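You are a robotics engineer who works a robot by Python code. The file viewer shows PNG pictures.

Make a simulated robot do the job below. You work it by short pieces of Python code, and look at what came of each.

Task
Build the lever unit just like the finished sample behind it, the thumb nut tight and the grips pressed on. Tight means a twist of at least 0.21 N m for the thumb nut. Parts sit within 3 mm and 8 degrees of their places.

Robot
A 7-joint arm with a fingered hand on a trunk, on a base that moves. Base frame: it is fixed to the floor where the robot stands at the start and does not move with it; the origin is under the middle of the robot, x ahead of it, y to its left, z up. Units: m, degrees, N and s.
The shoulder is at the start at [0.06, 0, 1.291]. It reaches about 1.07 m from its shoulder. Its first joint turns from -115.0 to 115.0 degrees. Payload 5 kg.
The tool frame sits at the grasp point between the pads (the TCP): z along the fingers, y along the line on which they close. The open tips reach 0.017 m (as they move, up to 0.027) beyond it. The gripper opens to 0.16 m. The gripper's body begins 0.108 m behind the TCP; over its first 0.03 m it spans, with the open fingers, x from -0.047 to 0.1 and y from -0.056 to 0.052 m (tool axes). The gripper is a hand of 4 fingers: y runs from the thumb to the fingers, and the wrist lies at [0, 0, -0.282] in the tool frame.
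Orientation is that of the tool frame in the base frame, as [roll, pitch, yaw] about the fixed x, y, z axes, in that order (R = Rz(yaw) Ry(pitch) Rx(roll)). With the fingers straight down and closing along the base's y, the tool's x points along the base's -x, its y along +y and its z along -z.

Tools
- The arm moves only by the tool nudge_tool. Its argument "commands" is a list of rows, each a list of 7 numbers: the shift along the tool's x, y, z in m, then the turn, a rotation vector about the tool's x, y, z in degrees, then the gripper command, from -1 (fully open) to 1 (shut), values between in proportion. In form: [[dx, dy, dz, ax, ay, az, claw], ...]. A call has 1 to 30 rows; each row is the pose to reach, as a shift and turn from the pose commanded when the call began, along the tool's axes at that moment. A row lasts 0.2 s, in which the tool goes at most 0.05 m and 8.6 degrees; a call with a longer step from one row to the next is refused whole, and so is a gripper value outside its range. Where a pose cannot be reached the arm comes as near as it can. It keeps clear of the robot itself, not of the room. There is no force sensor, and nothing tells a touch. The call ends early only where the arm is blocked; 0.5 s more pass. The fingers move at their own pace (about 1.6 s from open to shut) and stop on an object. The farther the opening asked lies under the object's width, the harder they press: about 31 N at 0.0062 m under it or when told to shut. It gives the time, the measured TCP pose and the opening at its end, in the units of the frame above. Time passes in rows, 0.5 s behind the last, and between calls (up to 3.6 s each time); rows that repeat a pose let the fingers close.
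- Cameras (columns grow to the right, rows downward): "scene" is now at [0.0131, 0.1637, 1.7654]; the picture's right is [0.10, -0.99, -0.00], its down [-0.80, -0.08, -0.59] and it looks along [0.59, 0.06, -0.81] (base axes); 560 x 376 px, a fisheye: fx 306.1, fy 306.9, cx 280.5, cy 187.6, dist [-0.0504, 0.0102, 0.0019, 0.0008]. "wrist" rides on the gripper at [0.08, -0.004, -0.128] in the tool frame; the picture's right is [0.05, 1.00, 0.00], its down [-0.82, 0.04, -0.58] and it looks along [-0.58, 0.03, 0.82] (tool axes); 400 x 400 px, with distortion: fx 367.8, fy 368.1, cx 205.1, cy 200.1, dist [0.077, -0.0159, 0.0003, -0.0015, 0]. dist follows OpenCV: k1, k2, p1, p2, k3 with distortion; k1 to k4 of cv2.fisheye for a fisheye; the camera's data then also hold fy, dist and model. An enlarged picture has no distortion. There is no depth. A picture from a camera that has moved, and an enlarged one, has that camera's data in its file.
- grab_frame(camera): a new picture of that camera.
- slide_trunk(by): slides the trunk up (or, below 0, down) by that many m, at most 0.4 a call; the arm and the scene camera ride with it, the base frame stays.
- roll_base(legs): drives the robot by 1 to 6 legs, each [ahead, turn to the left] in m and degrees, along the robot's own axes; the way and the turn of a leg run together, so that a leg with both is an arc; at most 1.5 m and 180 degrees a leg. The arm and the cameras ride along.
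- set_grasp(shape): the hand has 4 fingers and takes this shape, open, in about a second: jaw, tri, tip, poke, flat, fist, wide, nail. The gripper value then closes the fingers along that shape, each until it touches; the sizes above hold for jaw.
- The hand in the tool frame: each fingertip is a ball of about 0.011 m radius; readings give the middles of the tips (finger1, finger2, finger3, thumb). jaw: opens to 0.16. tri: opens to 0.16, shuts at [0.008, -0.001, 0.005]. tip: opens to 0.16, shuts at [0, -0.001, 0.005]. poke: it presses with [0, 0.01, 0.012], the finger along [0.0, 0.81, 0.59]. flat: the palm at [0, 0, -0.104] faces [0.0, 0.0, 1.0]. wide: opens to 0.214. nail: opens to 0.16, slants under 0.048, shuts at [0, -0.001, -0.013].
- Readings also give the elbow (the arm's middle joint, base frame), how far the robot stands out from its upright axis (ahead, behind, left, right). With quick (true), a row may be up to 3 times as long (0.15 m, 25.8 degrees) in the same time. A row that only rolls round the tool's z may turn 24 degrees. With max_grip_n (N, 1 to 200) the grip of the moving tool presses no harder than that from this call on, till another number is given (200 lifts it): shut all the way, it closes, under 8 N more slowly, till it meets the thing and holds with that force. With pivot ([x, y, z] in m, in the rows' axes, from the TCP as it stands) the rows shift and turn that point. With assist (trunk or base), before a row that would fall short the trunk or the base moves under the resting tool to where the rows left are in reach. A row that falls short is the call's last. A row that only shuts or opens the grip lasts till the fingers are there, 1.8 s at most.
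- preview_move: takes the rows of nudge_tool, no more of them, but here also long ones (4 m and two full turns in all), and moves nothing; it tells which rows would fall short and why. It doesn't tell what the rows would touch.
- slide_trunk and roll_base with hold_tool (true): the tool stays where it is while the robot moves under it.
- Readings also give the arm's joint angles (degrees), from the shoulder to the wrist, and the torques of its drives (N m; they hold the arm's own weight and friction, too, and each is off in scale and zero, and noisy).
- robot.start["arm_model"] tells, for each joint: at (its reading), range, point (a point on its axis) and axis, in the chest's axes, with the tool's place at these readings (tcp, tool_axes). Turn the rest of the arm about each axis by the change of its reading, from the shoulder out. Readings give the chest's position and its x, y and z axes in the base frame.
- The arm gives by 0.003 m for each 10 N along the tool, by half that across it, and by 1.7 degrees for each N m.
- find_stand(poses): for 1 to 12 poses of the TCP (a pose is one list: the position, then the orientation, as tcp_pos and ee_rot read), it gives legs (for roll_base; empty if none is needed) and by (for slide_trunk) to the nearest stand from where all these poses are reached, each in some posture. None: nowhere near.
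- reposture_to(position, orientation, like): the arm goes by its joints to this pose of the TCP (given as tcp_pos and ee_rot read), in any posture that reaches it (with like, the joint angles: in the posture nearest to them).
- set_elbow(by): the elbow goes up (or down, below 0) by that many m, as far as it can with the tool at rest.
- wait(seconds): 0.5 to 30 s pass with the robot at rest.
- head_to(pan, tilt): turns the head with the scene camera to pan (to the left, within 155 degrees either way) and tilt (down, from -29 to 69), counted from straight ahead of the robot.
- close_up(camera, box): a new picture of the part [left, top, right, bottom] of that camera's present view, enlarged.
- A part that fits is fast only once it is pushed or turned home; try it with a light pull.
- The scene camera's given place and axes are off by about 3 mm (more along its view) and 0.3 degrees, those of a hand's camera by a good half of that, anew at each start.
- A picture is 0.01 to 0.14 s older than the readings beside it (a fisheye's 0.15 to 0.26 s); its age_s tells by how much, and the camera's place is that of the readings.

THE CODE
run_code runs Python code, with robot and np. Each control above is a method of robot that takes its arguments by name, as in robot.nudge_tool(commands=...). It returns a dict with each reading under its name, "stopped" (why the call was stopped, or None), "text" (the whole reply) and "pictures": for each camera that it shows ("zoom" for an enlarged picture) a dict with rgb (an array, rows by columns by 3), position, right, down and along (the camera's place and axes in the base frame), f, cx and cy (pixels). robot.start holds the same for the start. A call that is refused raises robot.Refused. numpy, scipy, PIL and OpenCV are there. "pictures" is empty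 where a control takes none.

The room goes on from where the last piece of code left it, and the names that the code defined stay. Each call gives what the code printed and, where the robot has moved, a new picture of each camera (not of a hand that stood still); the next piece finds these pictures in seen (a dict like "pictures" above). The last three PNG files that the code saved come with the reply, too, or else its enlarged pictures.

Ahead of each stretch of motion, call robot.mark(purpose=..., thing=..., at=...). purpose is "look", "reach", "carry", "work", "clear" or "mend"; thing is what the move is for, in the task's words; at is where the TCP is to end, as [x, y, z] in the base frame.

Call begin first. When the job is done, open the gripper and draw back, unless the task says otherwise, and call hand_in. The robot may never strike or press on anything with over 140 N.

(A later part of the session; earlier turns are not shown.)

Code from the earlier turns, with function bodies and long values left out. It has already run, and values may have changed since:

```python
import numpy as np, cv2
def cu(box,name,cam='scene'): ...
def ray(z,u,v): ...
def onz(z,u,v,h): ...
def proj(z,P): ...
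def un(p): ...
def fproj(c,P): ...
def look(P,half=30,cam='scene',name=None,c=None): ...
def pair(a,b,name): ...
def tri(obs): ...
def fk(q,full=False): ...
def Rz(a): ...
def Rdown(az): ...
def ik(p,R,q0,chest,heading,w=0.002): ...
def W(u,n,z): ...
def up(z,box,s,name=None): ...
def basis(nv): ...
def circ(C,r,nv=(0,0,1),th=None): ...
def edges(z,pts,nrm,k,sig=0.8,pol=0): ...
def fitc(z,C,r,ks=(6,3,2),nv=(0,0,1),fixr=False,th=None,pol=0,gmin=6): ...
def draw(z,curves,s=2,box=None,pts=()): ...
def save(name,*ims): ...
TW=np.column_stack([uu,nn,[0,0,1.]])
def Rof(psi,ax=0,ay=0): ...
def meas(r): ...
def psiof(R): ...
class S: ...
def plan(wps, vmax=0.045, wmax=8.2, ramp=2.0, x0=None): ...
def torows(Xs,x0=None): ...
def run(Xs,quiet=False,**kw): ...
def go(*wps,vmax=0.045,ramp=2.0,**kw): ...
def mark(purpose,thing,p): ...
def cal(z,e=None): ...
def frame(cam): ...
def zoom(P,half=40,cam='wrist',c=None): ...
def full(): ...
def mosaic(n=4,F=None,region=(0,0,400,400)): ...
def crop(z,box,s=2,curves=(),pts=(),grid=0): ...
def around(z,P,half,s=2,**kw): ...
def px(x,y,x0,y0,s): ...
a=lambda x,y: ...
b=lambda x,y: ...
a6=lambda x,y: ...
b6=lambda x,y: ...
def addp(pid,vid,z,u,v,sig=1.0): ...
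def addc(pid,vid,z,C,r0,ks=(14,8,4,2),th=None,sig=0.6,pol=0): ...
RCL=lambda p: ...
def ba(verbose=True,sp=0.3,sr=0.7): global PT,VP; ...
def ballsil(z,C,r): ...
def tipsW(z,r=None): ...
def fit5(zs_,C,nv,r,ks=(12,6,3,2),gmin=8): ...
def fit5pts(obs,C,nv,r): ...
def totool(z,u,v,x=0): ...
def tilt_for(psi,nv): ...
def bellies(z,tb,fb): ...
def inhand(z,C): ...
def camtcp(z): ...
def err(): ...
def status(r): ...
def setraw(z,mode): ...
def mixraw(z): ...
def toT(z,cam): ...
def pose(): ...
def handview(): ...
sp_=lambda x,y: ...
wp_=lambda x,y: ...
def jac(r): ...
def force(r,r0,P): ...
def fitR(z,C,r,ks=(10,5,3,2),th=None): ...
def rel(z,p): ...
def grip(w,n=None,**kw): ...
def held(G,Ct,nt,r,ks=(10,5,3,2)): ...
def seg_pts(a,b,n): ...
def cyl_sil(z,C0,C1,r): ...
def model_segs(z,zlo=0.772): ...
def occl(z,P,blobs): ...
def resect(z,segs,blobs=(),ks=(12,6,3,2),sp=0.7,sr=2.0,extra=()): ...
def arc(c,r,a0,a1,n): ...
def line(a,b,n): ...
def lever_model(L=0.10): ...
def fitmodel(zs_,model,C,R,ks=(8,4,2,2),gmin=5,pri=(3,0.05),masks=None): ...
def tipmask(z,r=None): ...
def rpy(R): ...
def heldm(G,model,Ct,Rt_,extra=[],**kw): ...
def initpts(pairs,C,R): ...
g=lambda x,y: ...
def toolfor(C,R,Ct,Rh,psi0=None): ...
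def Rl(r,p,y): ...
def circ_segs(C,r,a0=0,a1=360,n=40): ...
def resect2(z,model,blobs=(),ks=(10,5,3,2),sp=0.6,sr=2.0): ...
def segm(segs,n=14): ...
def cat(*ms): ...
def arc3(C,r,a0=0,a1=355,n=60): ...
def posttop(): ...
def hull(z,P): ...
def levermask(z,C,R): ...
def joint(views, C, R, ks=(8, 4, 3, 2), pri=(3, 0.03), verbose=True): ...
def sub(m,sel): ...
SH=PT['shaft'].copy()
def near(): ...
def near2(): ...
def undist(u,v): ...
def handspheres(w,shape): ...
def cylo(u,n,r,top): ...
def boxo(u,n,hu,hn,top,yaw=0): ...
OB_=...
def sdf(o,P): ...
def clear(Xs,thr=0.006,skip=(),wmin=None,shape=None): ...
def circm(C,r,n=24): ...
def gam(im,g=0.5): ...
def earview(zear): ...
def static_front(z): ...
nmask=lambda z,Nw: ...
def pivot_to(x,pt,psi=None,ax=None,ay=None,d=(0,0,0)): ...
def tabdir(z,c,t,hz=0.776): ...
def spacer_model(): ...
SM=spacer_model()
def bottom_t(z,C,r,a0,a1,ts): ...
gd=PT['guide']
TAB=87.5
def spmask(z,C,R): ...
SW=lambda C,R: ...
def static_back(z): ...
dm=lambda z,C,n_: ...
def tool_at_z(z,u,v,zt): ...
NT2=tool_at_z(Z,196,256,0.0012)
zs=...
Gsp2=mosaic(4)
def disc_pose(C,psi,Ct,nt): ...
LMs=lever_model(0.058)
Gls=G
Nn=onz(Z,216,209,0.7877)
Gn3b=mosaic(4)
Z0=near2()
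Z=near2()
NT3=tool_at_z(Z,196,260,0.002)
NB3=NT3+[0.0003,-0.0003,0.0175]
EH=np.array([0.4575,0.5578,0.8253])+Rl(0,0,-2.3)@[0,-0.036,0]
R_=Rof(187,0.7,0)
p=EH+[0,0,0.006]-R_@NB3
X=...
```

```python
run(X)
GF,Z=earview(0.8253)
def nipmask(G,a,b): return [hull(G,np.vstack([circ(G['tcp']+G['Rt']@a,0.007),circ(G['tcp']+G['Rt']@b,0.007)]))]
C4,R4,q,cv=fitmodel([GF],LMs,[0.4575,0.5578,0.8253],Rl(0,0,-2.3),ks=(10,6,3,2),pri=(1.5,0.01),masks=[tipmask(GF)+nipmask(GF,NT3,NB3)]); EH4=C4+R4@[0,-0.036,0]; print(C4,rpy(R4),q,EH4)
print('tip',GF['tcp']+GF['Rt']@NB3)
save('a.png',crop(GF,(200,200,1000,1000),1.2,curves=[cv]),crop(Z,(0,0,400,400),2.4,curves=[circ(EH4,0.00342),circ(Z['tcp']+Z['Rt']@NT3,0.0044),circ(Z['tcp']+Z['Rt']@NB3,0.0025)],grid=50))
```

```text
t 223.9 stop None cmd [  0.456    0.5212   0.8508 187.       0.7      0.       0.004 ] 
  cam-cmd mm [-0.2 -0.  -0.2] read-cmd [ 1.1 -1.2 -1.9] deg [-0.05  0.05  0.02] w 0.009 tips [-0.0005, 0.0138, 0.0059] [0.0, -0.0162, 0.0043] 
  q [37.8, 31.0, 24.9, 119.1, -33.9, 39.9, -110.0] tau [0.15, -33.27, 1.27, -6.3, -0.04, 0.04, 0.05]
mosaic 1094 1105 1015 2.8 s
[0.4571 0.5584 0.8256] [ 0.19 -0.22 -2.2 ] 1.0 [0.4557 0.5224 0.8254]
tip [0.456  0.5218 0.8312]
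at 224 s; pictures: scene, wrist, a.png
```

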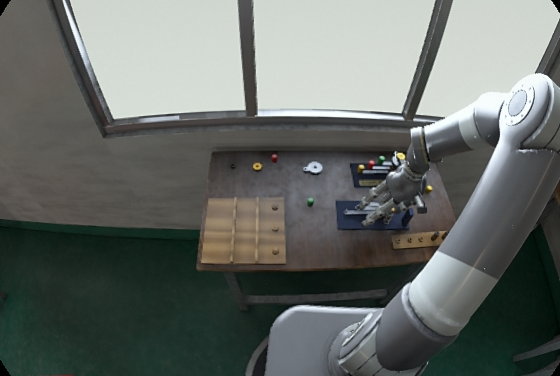

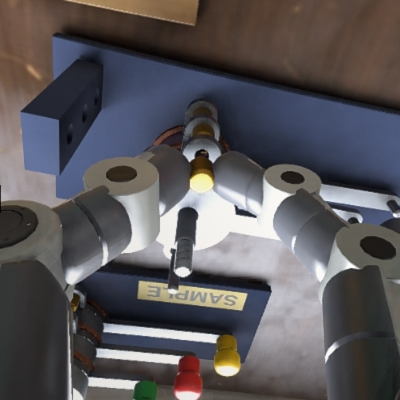

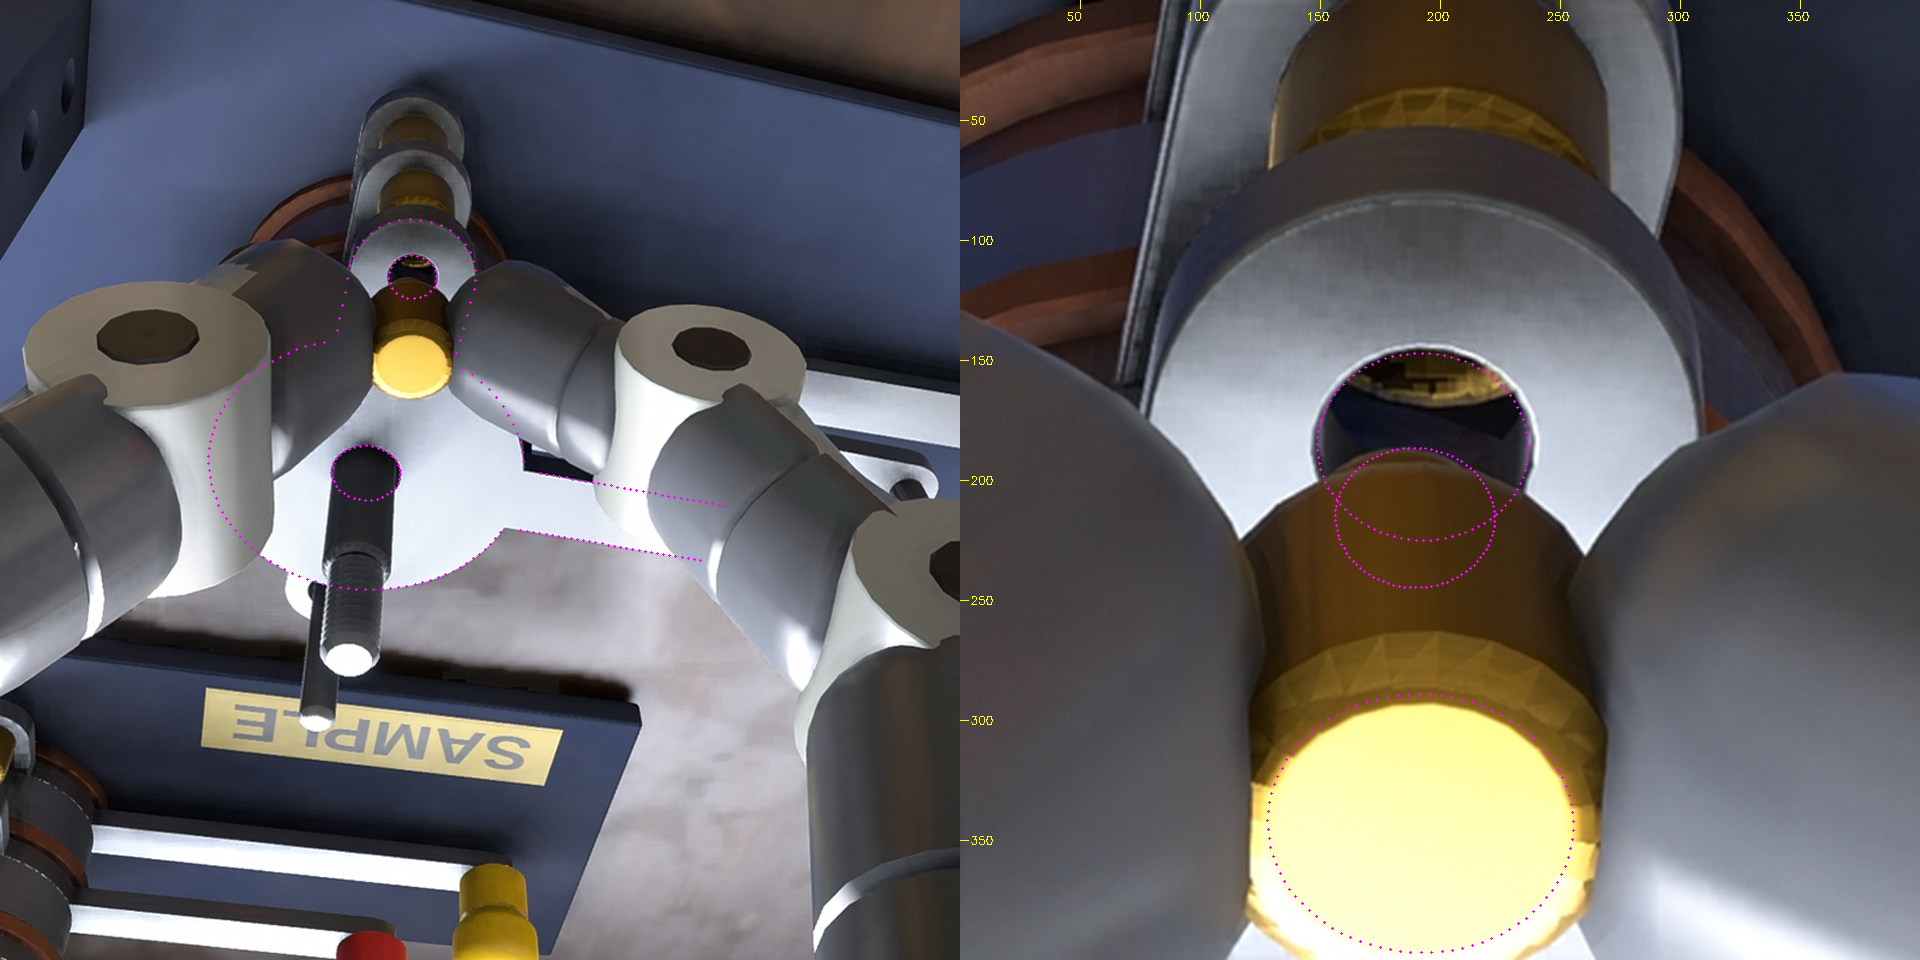

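```python
r0=S.r
go(dict(d=(-0.0006,0.0002,-0.002),r=0.001,v=0.004),dict(d=(0,0,-0.008),v=0.003))
G=handview(); Z=toT(robot.close_up(camera='wrist',box=[170,125,236,191])['pictures']['zoom'],'wrist')
C5s,R5s,q,cv=fitmodel([G],LMs,C4,R4,ks=(10,6,3,2),pri=(1.5,0.01),masks=[tipmask(G)+nipmask(G,NT3,NB3)]); EH6=C5s+R5s@[0,-0.036,0]; print(C5s,rpy(R5s),q,EH6)
print('tip',G['tcp']+G['Rt']@NB3, force(S.r,r0,TW@S.x[:3]))
save('a.png',crop(G,(0,0,1000,1000),1.2,curves=[cv]),crop(Z,(0,0,400,400),2.4,curves=[circ(EH6,0.00342),circ(Z['tcp']+Z['Rt']@NT3,0.0044)],grid=50))
```

```text
t 225.4 stop None cmd [  0.4554   0.5214   0.8408 187.       0.7      0.       0.004 ] 
  cam-cmd mm [-0.2 -0.3 -0.8] read-cmd [ 0.  -0.2 -0.9] deg [-0.05  0.15 -0.03] w 0.009 tips [-0.0005, 0.0138, 0.0059] [0.0, -0.0162, 0.0043] 
  q [37.1, 32.2, 24.2, 119.1, -34.4, 38.5, -108.8] tau [-0.39, -32.56, 1.73, -5.94, 0.0, 0.01, 0.15]
mosaic 763 688 1124 1.2 s
[0.457  0.5579 0.8255] [ 0.16 -0.29 -1.96] 0.9896907216494846 [0.4558 0.5219 0.8254]
tip [0.4553 0.5219 0.8209] (array([ 0.3, -0.3, -0. ]), array([-0.6,  0.7,  0.5,  0.8, -0.5, -0.1,  0.4]))
at 225 s; pictures: scene, wrist, a.png
```

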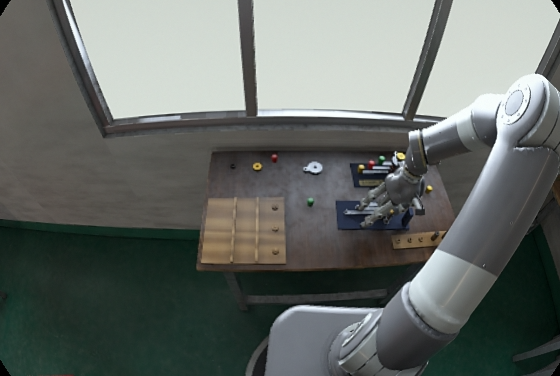

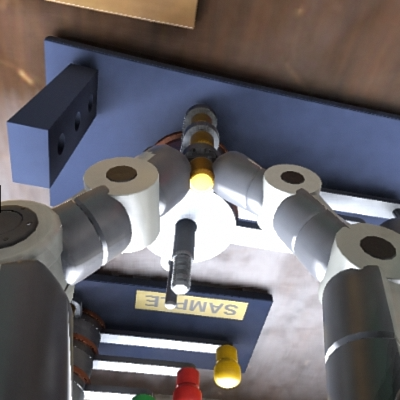

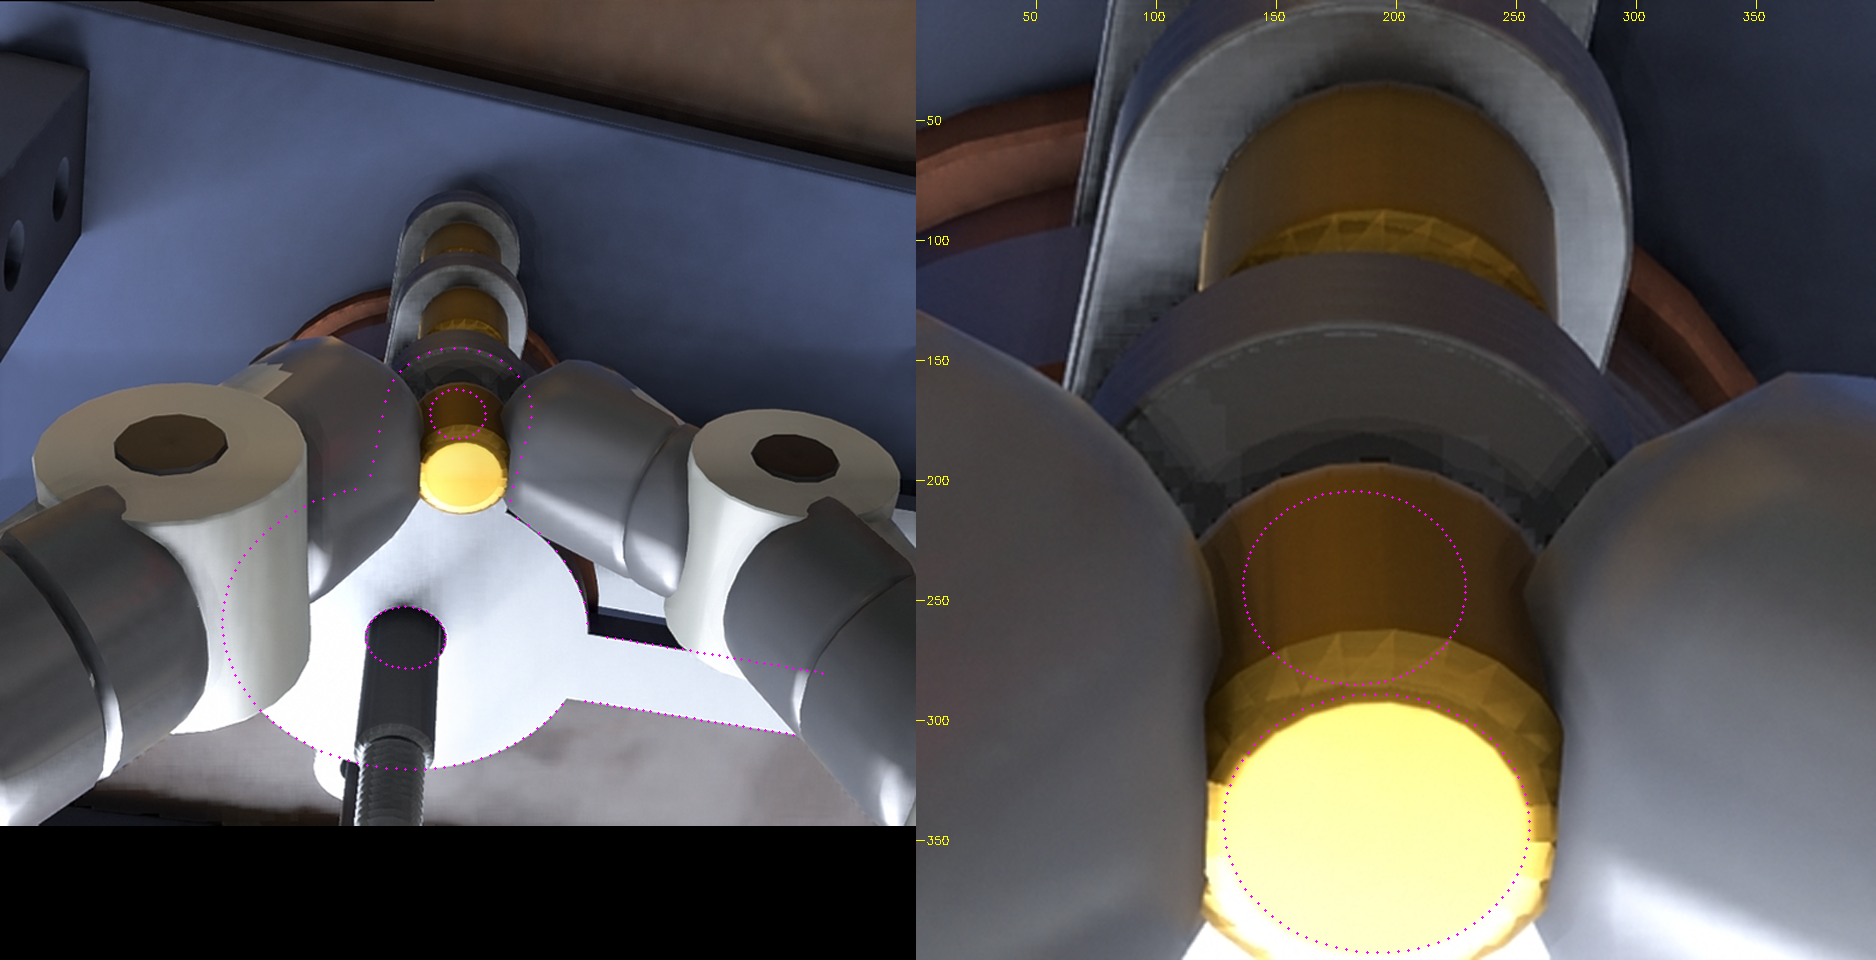

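```python
grip(0.02)
G=handview(); Z=toT(robot.close_up(camera='wrist',box=[170,125,236,191])['pictures']['zoom'],'wrist')
C5s,R5s,q,cv=fitmodel([G],LMs,C4,R4,ks=(10,6,3,2),pri=(1.5,0.01),masks=[tipmask(G)+nipmask(G,NT3,NB3)]); EH6=C5s+R5s@[0,-0.036,0]; print(C5s,rpy(R5s),q,EH6)
save('a.png',crop(G,(0,0,1000,1000),1.2,curves=[cv]),crop(Z,(0,0,400,400),2.4,curves=[circ(EH6,0.006),circ(EH6+[0,0,0.011],0.0044)],grid=50))
zc=zs['c']
sp1c,rr,q=fitc(zc,onz(zc,279,277,0.7755),0.025); tb=onz(zc,214,290,0.7755); print(sp1c,rr,q,np.degrees(np.arctan2(*(tb-sp1c)[1::-1]))%360)
print('green',tri([(zc,247,508),(Gls,610/1.2,1255/1.2)]))
for ps in (255,260,265):
    X=plan([dict(z=0.88),dict(p=sp1c+[0,0,0.04],psi=ps,ax=0),dict(p=sp1c+[0,0,0.005])])
    print(ps,robot.preview_move(commands=torows(X[::2].tolist() and np.vstack([X[::2],X[-1:]])))['text'])
```

```text
t 226.9 stop None cmd [  0.4554   0.5214   0.8408 187.       0.7      0.       0.02  ] 
  cam-cmd mm [-0.2 -0.3 -0.5] read-cmd [ 0.  -0.2 -0.7] deg [-0.02  0.14 -0.03] w 0.0193 tips [0.0004, 0.0197, 0.0059] [0.0004, -0.0225, 0.0039] 
  q [37.2, 32.2, 24.2, 119.1, -34.4, 38.5, -108.8] tau [0.09, -31.72, 1.13, -5.85, -0.04, 0.03, 0.19]
mosaic 763 688 1124 1.2 s
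[0.4569 0.5583 0.825 ] [ 0.14 -0.3  -1.94] 0.9699248120300752 [0.4557 0.5223 0.8249]
[0.2417 0.7491 0.7755] 0.024922744231173938 0.9083333333333333 194.02655907066674
green (array([0.2146, 0.6029, 0.7805]), [array([-0.8,  2.8]), array([3.5, 2.9])])
255 every row is in reach
fingertips at the last pose, as now bent (base frame): [[0.636, 0.195, 0.793], [0.72, 0.263, 0.773], [0.616, 0.251, 0.79], [0.759, 0.28, 0.775]]
260 every row is in reach
fingertips at the last pose, as now bent (base frame): [[0.643, 0.186, 0.793], [0.721, 0.262, 0.773], [0.619, 0.241, 0.79], [0.758, 0.281, 0.775]]
265 every row is in reach
fingertips at the last pose, as now bent (base frame): [[0.651, 0.178, 0.793], [0.722, 0.26, 0.773], [0.622, 0.231, 0.79], [0.757, 0.283, 0.775]]
at 227 s; pictures: scene, wrist, a.png
```

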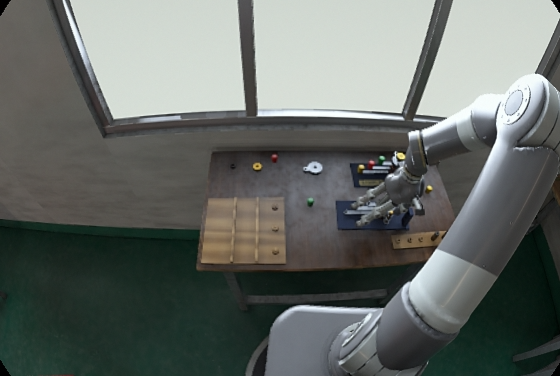

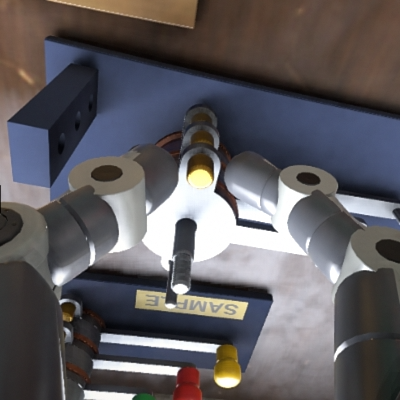

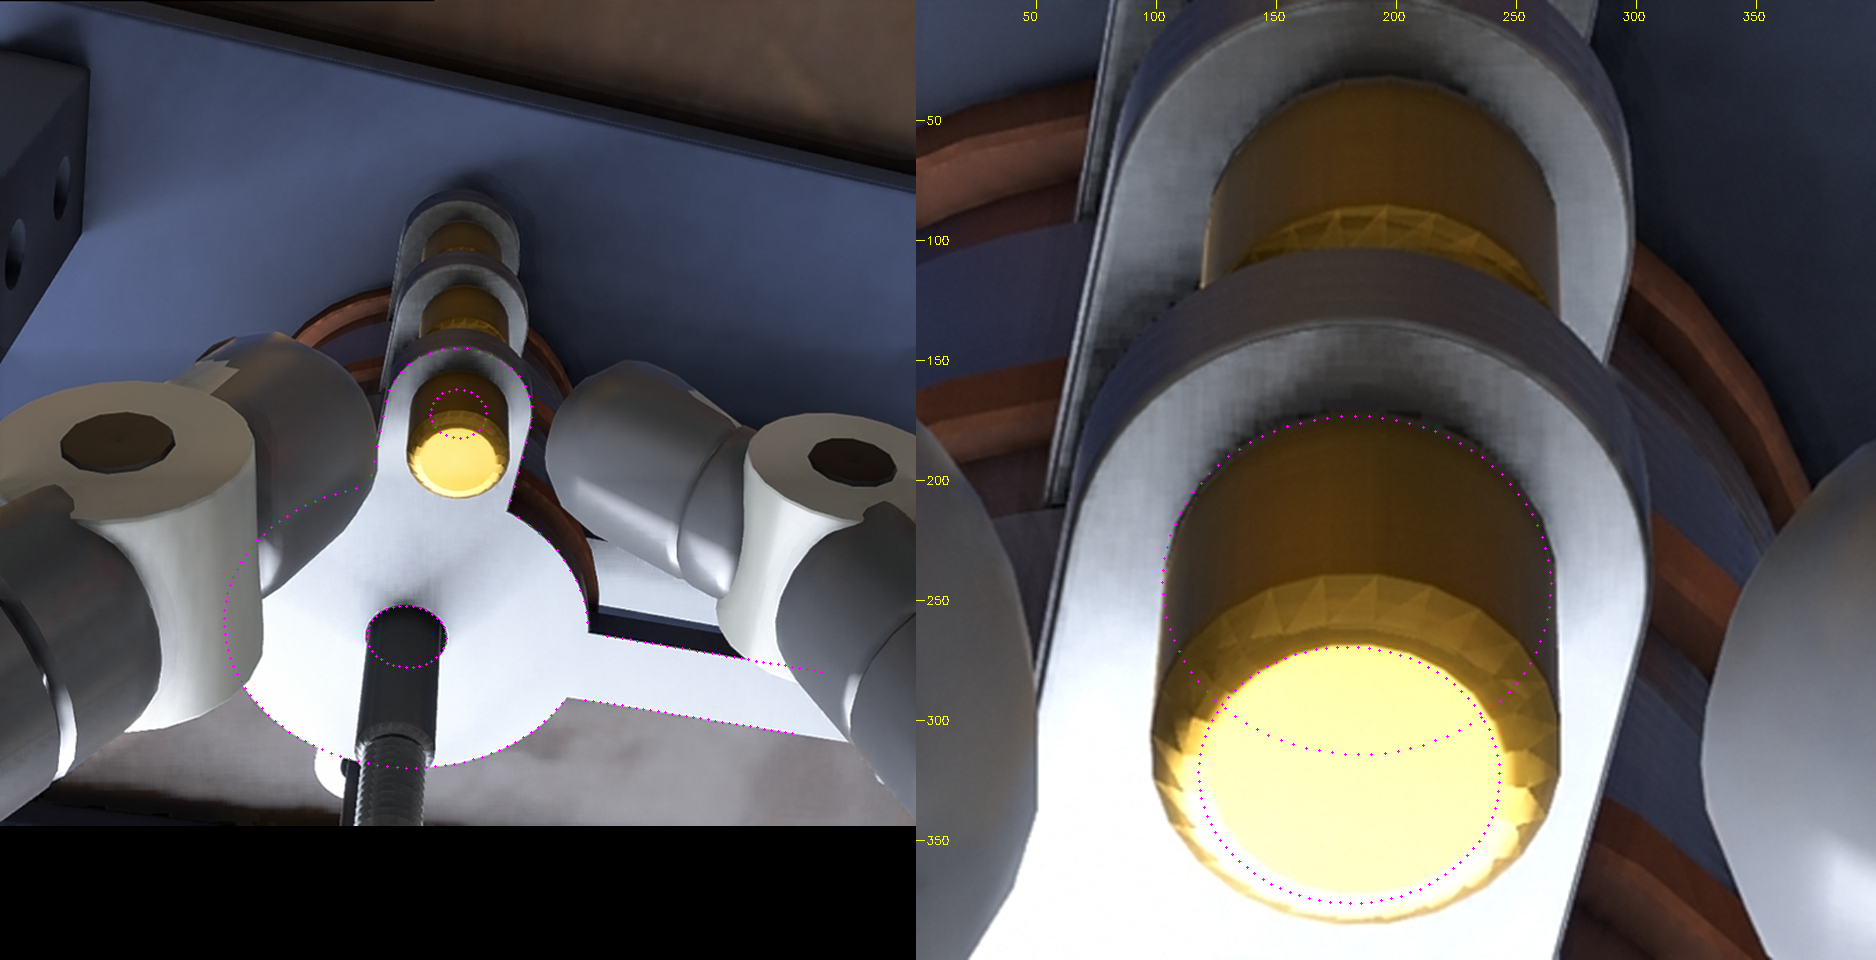

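```python
s_=1328/1015/1.2
print('table back edge',onz(Gsp2,133*s_,1170*s_,0.7615),onz(Gsp2,1135*s_,880*s_,0.7615),OB_['wall'])
OB_['green']=cylo(0.2146,0.602,0.012,0.793); OB_['n1']=cylo(0.456,0.522,0.006,0.8365)
PS=260
tabd=np.array([np.cos(np.radians(194)),np.sin(np.radians(194)),0])
hov=sp1c+0.002*tabd+[0,0,0.037]
clear(np.r_[hov-[0,0,0.032],PS,0,0,0.062],thr=0.02)
X=plan([dict(z=0.872,n=0.519,r=0.015,v=0.03),dict(u=0.42,n=0.53,z=0.905,psi=192,ax=0,w=0.03,r=0.03),dict(u=0.27,n=0.72,z=0.87,psi=PS-4,w=0.062,r=0.04),dict(p=hov,psi=PS,v=0.025)])
clear(X,thr=0.012); print(len(X))
```

```text
table back edge [0.3327 0.8411 0.7615] [0.0775 0.8412 0.7615] ('b', array([0.3 , 1.05]), (2, 0.2), 2, 0)
clear: {'table': (np.float64(0.5), 't0', 0.0), 'wall': (np.float64(12.7), 't2', 0.0), 'green': (np.float64(13.4), 's1_0', 0.0), 'sp1': (np.float64(3.4), 't0', 0.0)} rows 1
clear: {'stack': (np.float64(8.0), 't0', 0.0), 'n1': (np.float64(3.0), 't0', 0.0), 'ear': (np.float64(7.8), 't0', 0.0)} rows 15
15
at 227 s; pictures: none, as the robot has not moved
```

```python
sc=frame('scene')
zw=toT(robot.close_up(camera='scene',box=[70,60,230,220])['pictures']['zoom'],'scene')
print(sc['position'])
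cur=[np.linspace([-0.6,0.85,z],[0.3,0.85,z],60) for z in (0.7615,0.85,0.95,1.05)]
save('a.png',crop(zw,(0,0,600,600),2,curves=cur,grid=50))
print(list(robot.start.keys()), list(robot.start['pictures'].keys()))
```

```text
[0.1071 0.0637 1.5936]
['stopped', 'text', 't', 'tcp_pos', 'ee_rot', 'width', 'shape', 'fingertips', 'joint angles', 'joint torques', 'elbow', 'trunk travel left (down, up)', 'robot x, y, heading', 'stands out', 'chest position', 'chest axes', 'head pan, tilt', 'pictures', 'arm_model'] ['scene', 'wrist']
at 227 s; pictures: a.png
```

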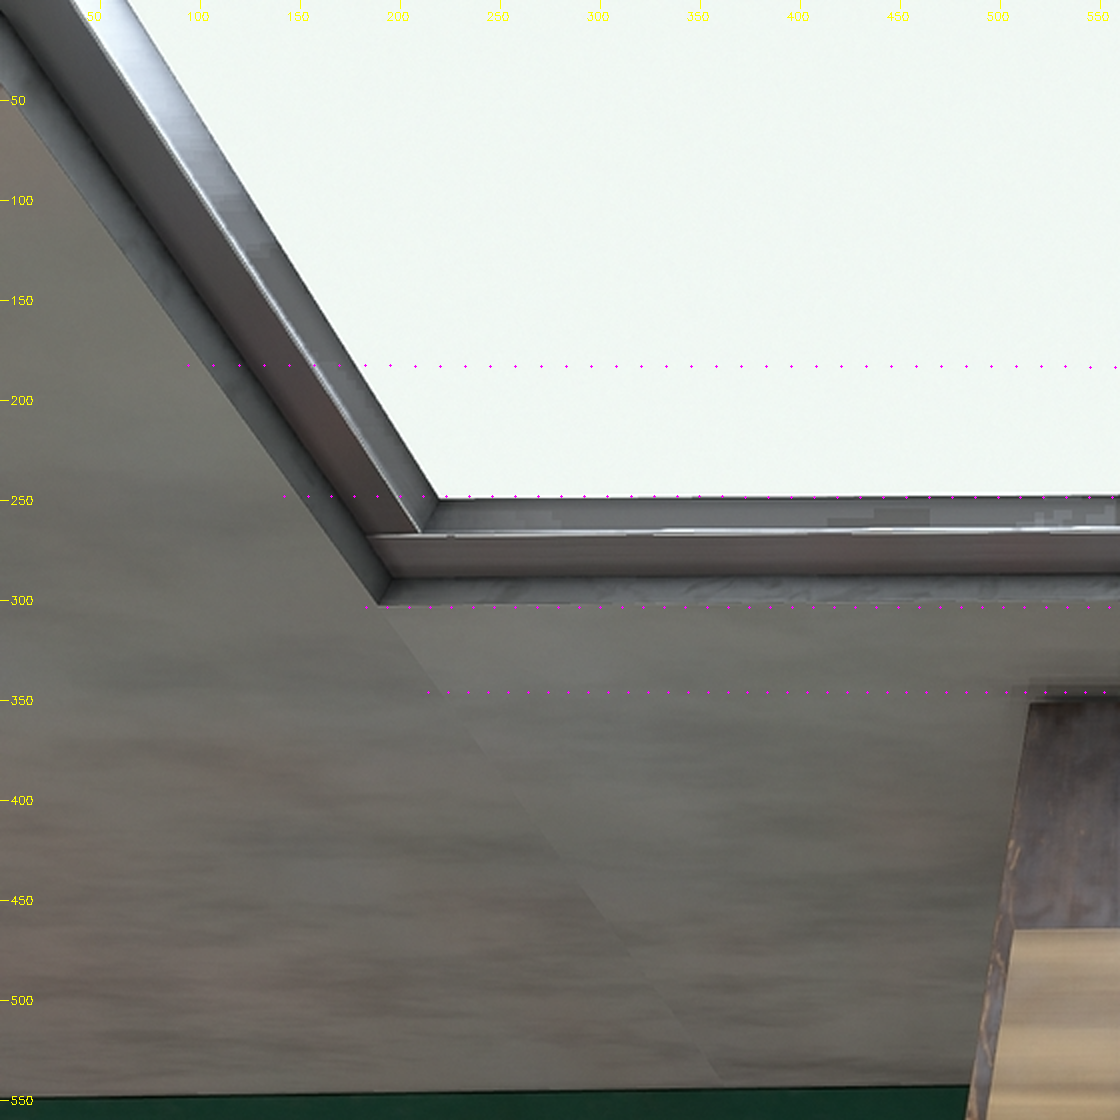

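```python
print('wall foot',onz(zw,200,547,0.0),onz(zw,450,543.5,0.0))
mark('reach','spacer',hov-[0,0,0.032])
run(X,max_grip_n=20)
G=mosaic(3)
Cs,Rs,q,cv=fitmodel([G],SM,sp1c,Rl(0,0,194),ks=(16,8,4,2),masks=[tipmask(G)],pri=(3,0.03)); print(Cs,rpy(Rs),q)
save('a.png',crop(G,(0,0,2000,2000),1.2,curves=[cv])); print(S.r['text'])
```

```text
wall foot [-1.0383  0.907   0.    ] [-0.438   0.9137  0.    ]
t 230.3 stop None cmd [  0.2398   0.7486   0.8125 260.       0.       0.       0.062 ] 
  cam-cmd mm [ 1.6  0.4 -0.2] read-cmd [ 1.7 -0.7 -1.2] deg [ 0.02 -0.29 -0.19] w 0.0612 tips [0.0001, 0.0408, 0.0074] [-0.0002, -0.0429, 0.0038] 
  q [11.8, 58.9, 34.9, 77.8, -54.5, 64.3, -162.1] tau [1.07, -46.73, 4.04, -6.29, -0.05, 0.08, 0.17]
mosaic 1094 1105 1015 2.6 s
[0.2426 0.7479 0.7753] [   0.42    0.22 -166.23] 0.9941860465116279
t: 230.3
tcp_pos: [0.7375, 0.2716, 0.8113]
ee_rot: [179.9, -0.2, -62.2]
width: 0.0612
shape: tip
fingertips: [[0.0297, 0.1219, -0.0115], [0.0001, 0.0408, 0.0074], [-0.0299, 0.1251, -0.0147], [-0.0002, -0.0429, 0.0038]]
joint angles: [11.8, 58.9, 34.9, 77.8, -54.5, 64.3, -162.1]
joint torques: [1.07, -46.73, 4.04, -6.29, -0.05, 0.08, 0.17]
elbow: [0.5594, -0.0185, 1.2911]
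joints allow a turn about the tool's z of: [360.0, -10.0]
trunk travel left (down, up): [-0.73, 0.26]
robot x, y, heading: [0.19, -0.191, 31.6]
stands out: [0.798, 0.302, 0.345, 0.345]
chest position: [0.1912, -0.1904, 1.1222]
chest axes: [[0.8509, 0.5254, -0.0001], [-0.5254, 0.8509, 0.0], [0.0001, 0.0001, 1.0]]
head pan, tilt: [5.7, 53.7]
at 230 s; pictures: scene, wrist, a.png
```

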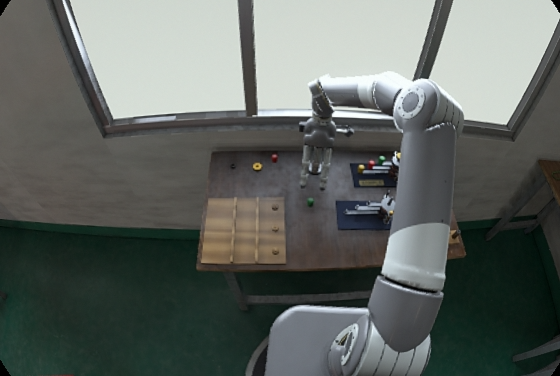

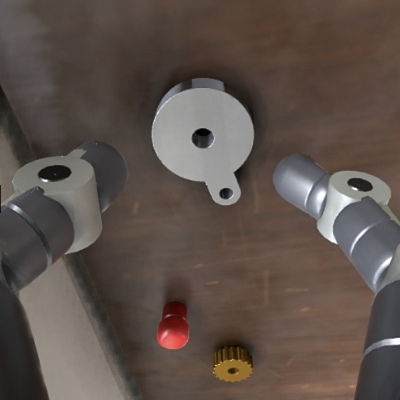

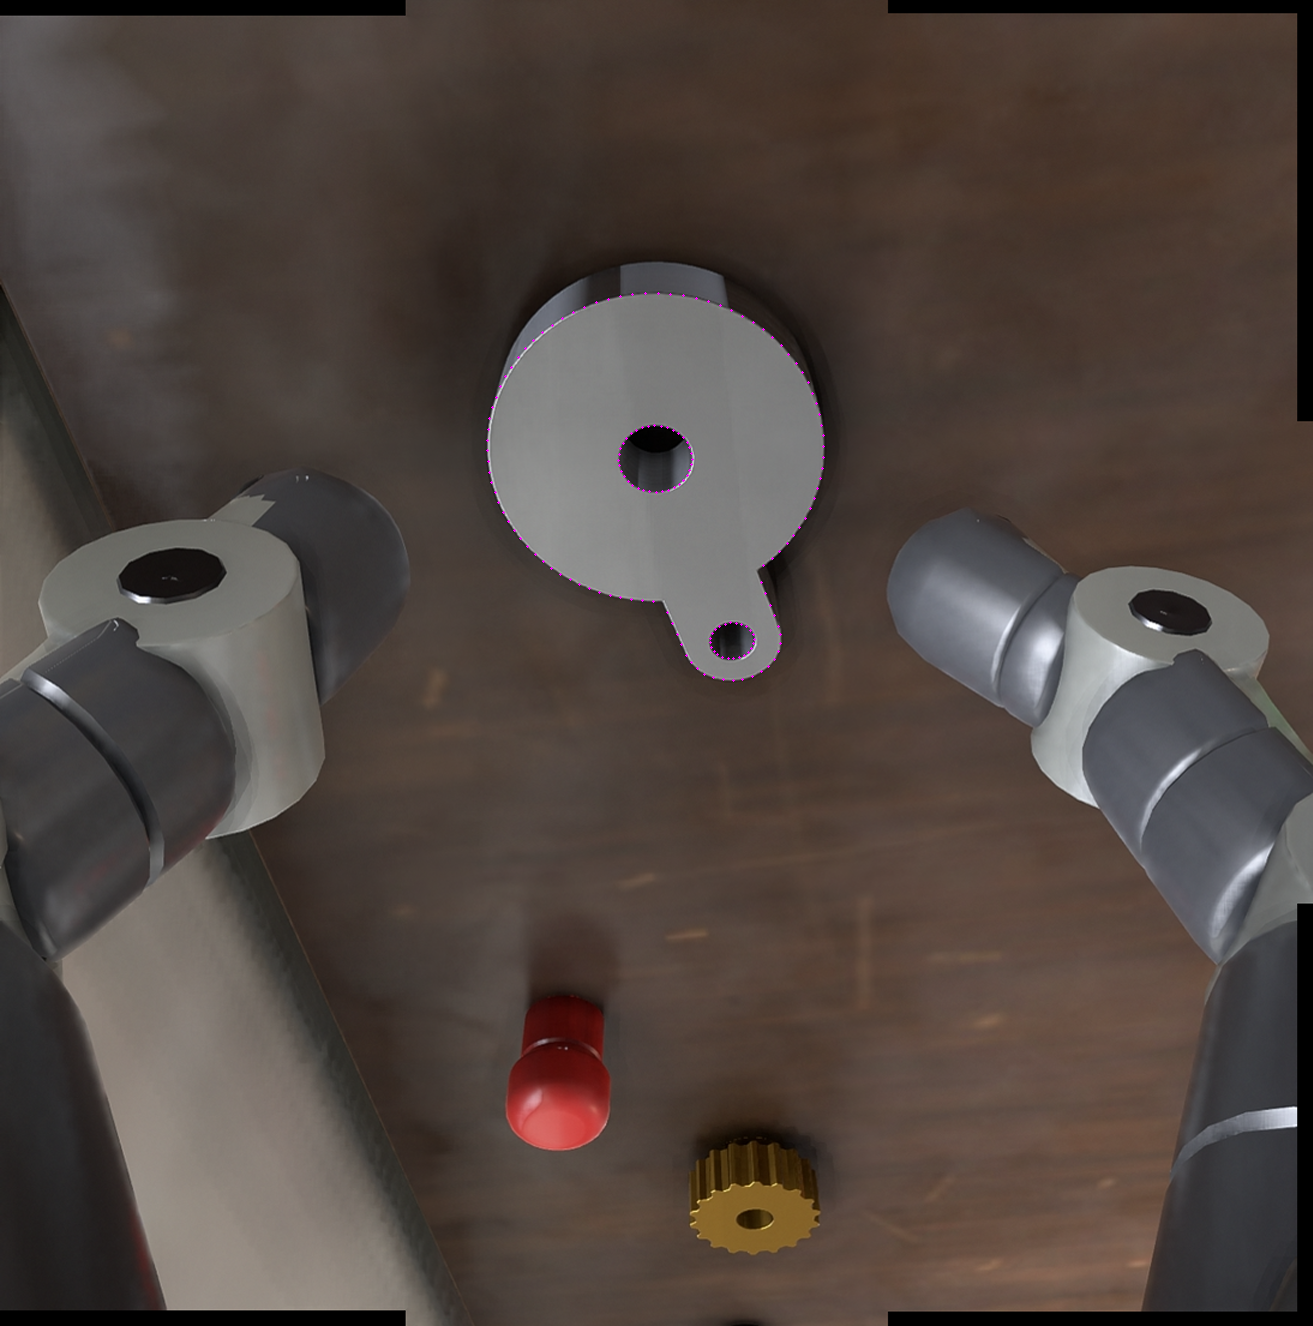

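```python
Gsp1=mosaic(4); OB_['wall']=boxo(0.3,1.09,2,0.2,2)
pt=Cs+Rof(*S.x[3:6])@[-0.0022,0,0]+[0,0,0.0054]
go(dict(p=rel(G,pt),v=0.014))
G=handview()
C,R,q,cv=fitmodel([G],SM,Cs,Rs,ks=(12,6,3,2),masks=[tipmask(G)],pri=(3,0.03)); print(C,rpy(R),q,inhand(G,C))
save('a.png',crop(G,(0,0,2000,2000),1.2,curves=[cv]))
```

```text
mosaic 1428 1443 1328 5.9 s
t 231.6 stop None cmd [  0.2397   0.7481   0.7808 260.       0.       0.       0.062 ] 
  cam-cmd mm [1.1 0.  0.8] read-cmd [-0.3 -0.  -0.8] deg [ 0.11 -0.19 -0.33] w 0.0612 tips [0.0001, 0.0408, 0.0074] [-0.0002, -0.0429, 0.0038] 
  q [11.3, 61.6, 33.9, 77.5, -54.9, 61.4, -160.4] tau [-0.51, -47.03, 3.74, -6.52, 0.05, 0.05, 0.12]
mosaic 763 688 1124 1.0 s
[0.2425 0.7478 0.775 ] [   0.31    0.17 -166.26] 0.9757575757575757 [ 0.0023 -0.0001  0.0062]
at 232 s; pictures: scene, wrist, a.png
```

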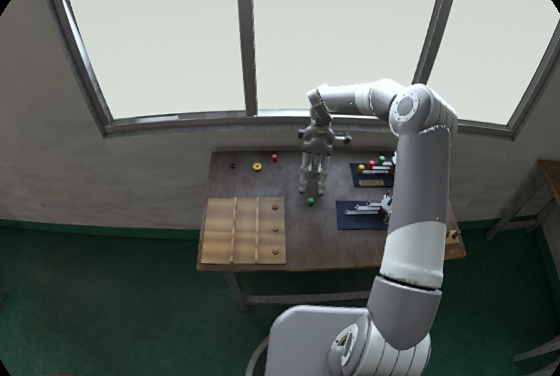

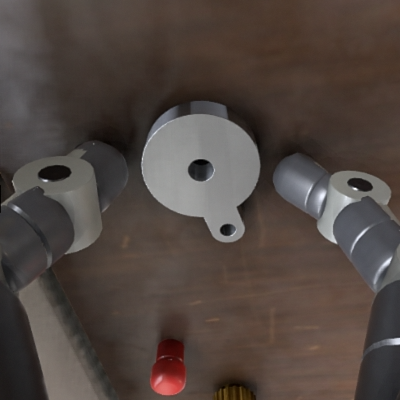

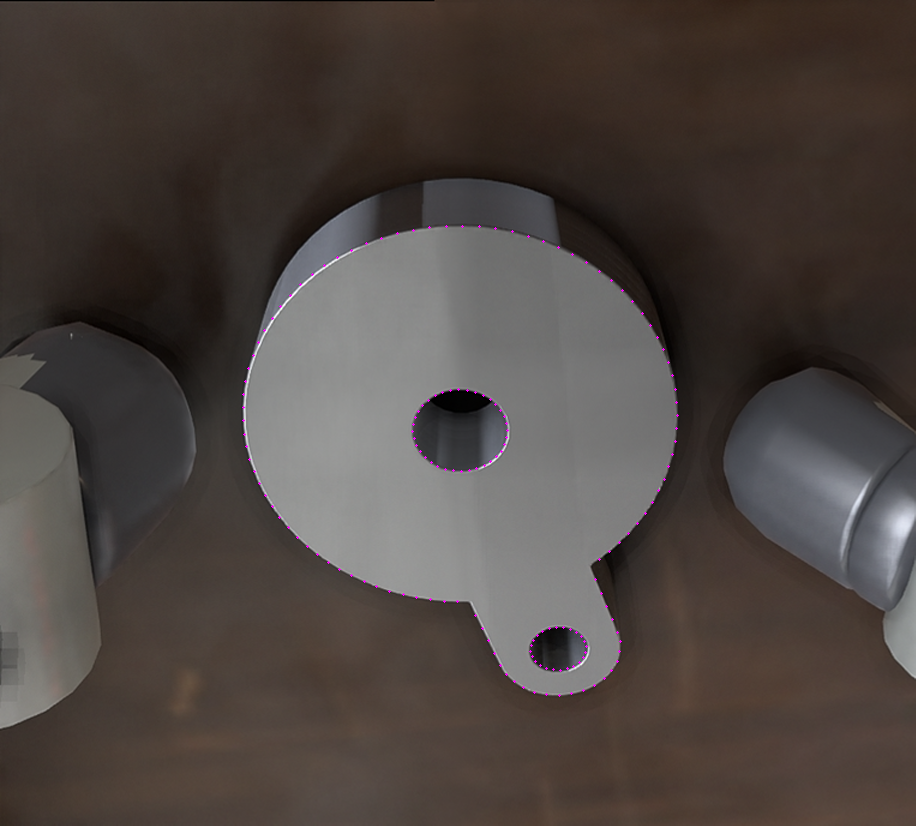

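```python
y=S.x.copy(); y[2]-=0.0009; z_=y.copy(); z_[6]=0.041
run([y,z_],max_grip_n=20,quiet=True)
print(S.r['width'],S.r['fingertips'])
if 0.043<S.r['width']<0.049:
    mark('carry','spacer',(SH[0],SH[1],0.847))
    go(dict(d=(0,0,0.014),v=0.01))
G=handview()
Ct,Rh,cv=heldm(G,SM,np.array([0.0025,0,0.0053]),G['Rt'].T@Rl(0,0,193.8),ks=(16,8,4,2),pri=(3,0.06))
save('a.png',crop(G,(0,0,2000,2000),1.2,curves=[cv]))
```

```text
0.0446 [[0.0307, 0.1083, -0.0025], [0.0001, 0.032, 0.0063], [-0.0301, 0.1092, -0.0029], [-0.0007, -0.0333, 0.0042]]
t 234.2 stop None cmd [  0.2397   0.7481   0.7939 260.       0.       0.       0.041 ] 
  cam-cmd mm [-0.3 -0.1 -0.7] read-cmd [ 1.1 -1.  -0.9] deg [ 0.16 -0.19 -0.31] w 0.0445 tips [0.0004, 0.0326, 0.0066] [-0.0007, -0.0333, 0.0042] 
  q [11.5, 60.3, 34.2, 77.8, -54.6, 62.3, -161.0] tau [-0.26, -46.88, 4.48, -7.54, -0.08, 0.22, 0.07]
mosaic 763 688 1124 1.2 s
in hand [0.0022 0.0008 0.0046] world [0.2416 0.7469 0.7889] rpy [   0.49    0.33 -166.82] q 0.97
at 234 s; pictures: scene, wrist, a.png
```

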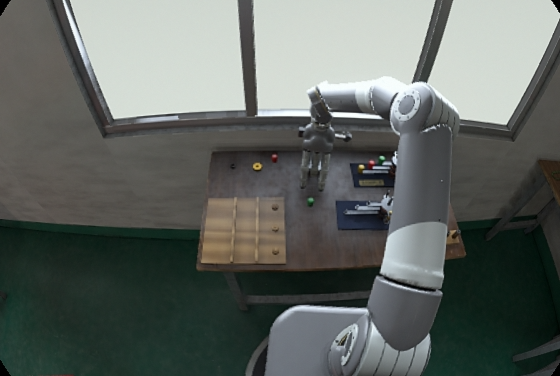

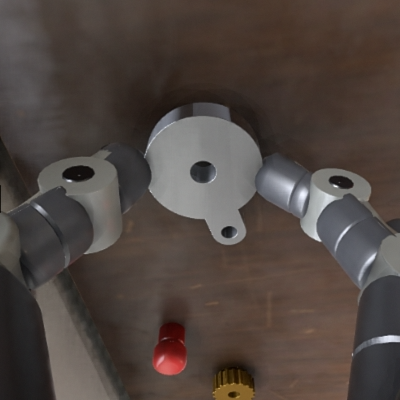

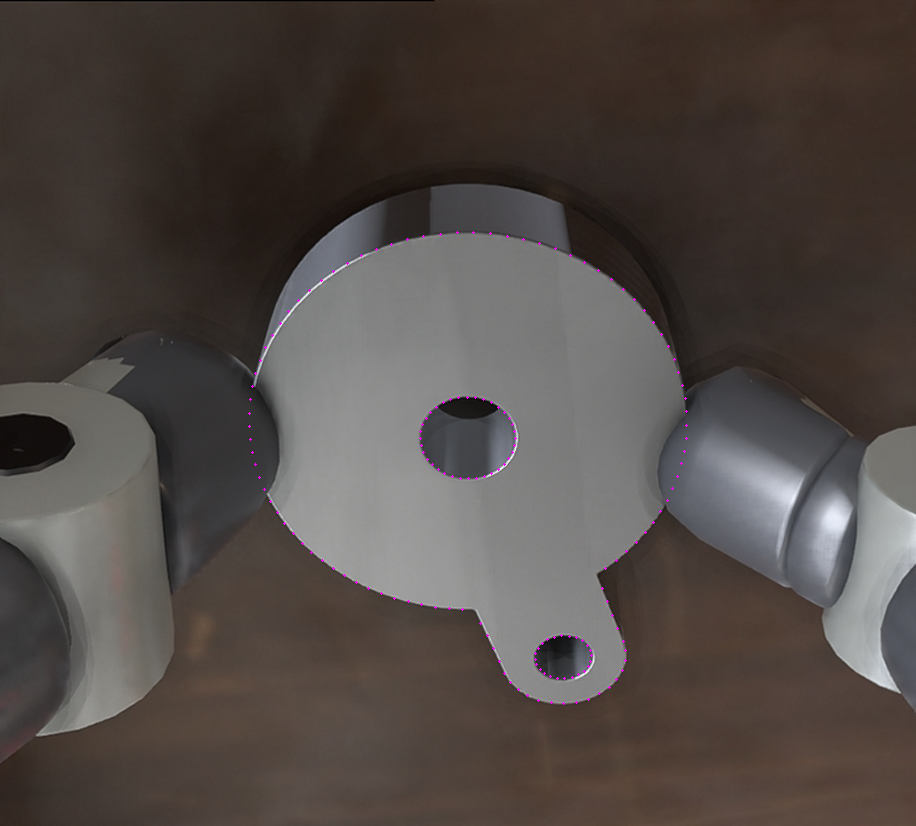

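```python
OB_.pop('sp1',None); S.sq=1
T=toolfor([SH[0]-0.0005,SH[1]-0.0003,0.886],Rl(0,0,TAB),Ct,Rh,psi0=155); print(T,TAB)
clear(np.r_[T['p']-[0,0,0.0445],T['psi'],T['ax'],T['ay'],0.058],thr=0.01)
X=plan([dict(z=0.85,u=0.25,n=0.735,psi=252,r=0.04,v=0.03),dict(p=T['p']+[-0.06,0.035,0.018],psi=T['psi']+10,ax=T['ax'],ay=T['ay'],r=0.04),dict(**T,v=0.022)],ramp=2.5)
clear(X,wmin=0.046,thr=0.012); print(len(X))
run(X)
G=mosaic(3)
Ct,Rh,cv=heldm(G,SM,Ct,Rh,ks=(12,6,3,2),pri=(2,0.05))
Cw,Rw=G['tcp']+G['Rt']@Ct,G['Rt']@Rh
mk=tipmask(G)+spmask(G,Cw,Rw)+[hull(G,np.vstack([circ(EH6,0.007),circ(EH6+[0,0,.012],0.007)]))]
C6,R6,q,cv6=fitmodel([G],LMs,C5s,R5s,ks=(12,6,3,2),pri=(1.5,0.01),masks=[mk]); print(C6,rpy(R6),q)
save('a.png',crop(G,(0,0,2000,2000),1.2,curves=[cv,cv6,circ([SH[0],SH[1],0.866],0.004),circ([gd[0],gd[1],0.847],0.0025)],pts=[PT[k] for k in ('p++','p+-','p--','p-+')]))
```

```text
{'p': array([0.4592, 0.5593, 0.8906]), 'psi': np.float64(154.17043046444874), 'ax': np.float64(0.4113829262881279), 'ay': np.float64(-0.4135106188291342)} 87.5
clear: {'post': (np.float64(4.8), 't0', 0.0), 'stack': (np.float64(6.9), 'f0', 0.0), 'armS': (np.float64(6.4), 'f0', 0.0)} rows 1
clear: {} rows 18
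18
t 238.1 stop None cmd [  0.4592   0.5593   0.8906 154.1704   0.4114  -0.4135   0.041 ] 
  cam-cmd mm [ 1.6 -1.3  1.1] read-cmd [ 0.8 -0.6 -1.9] deg [-0.18 -0.11  0.03] w 0.0444 tips [0.0004, 0.0326, 0.0066] [-0.0007, -0.0333, 0.0042] 
  q [32.1, 29.2, 20.3, 111.9, -28.2, 48.0, -85.4] tau [-0.41, -33.73, 1.32, -6.53, 0.04, -0.02, 0.13]
mosaic 1094 1105 1015 3.1 s
in hand [0.0019 0.0008 0.0052] world [0.4585 0.5573 0.8859] rpy [-0.18 -0.22 87.45] q 0.96
[0.4571 0.5574 0.8263] [-0.95 -0.51 -2.03] 0.9576271186440678
at 238 s; pictures: scene, wrist, a.png
```

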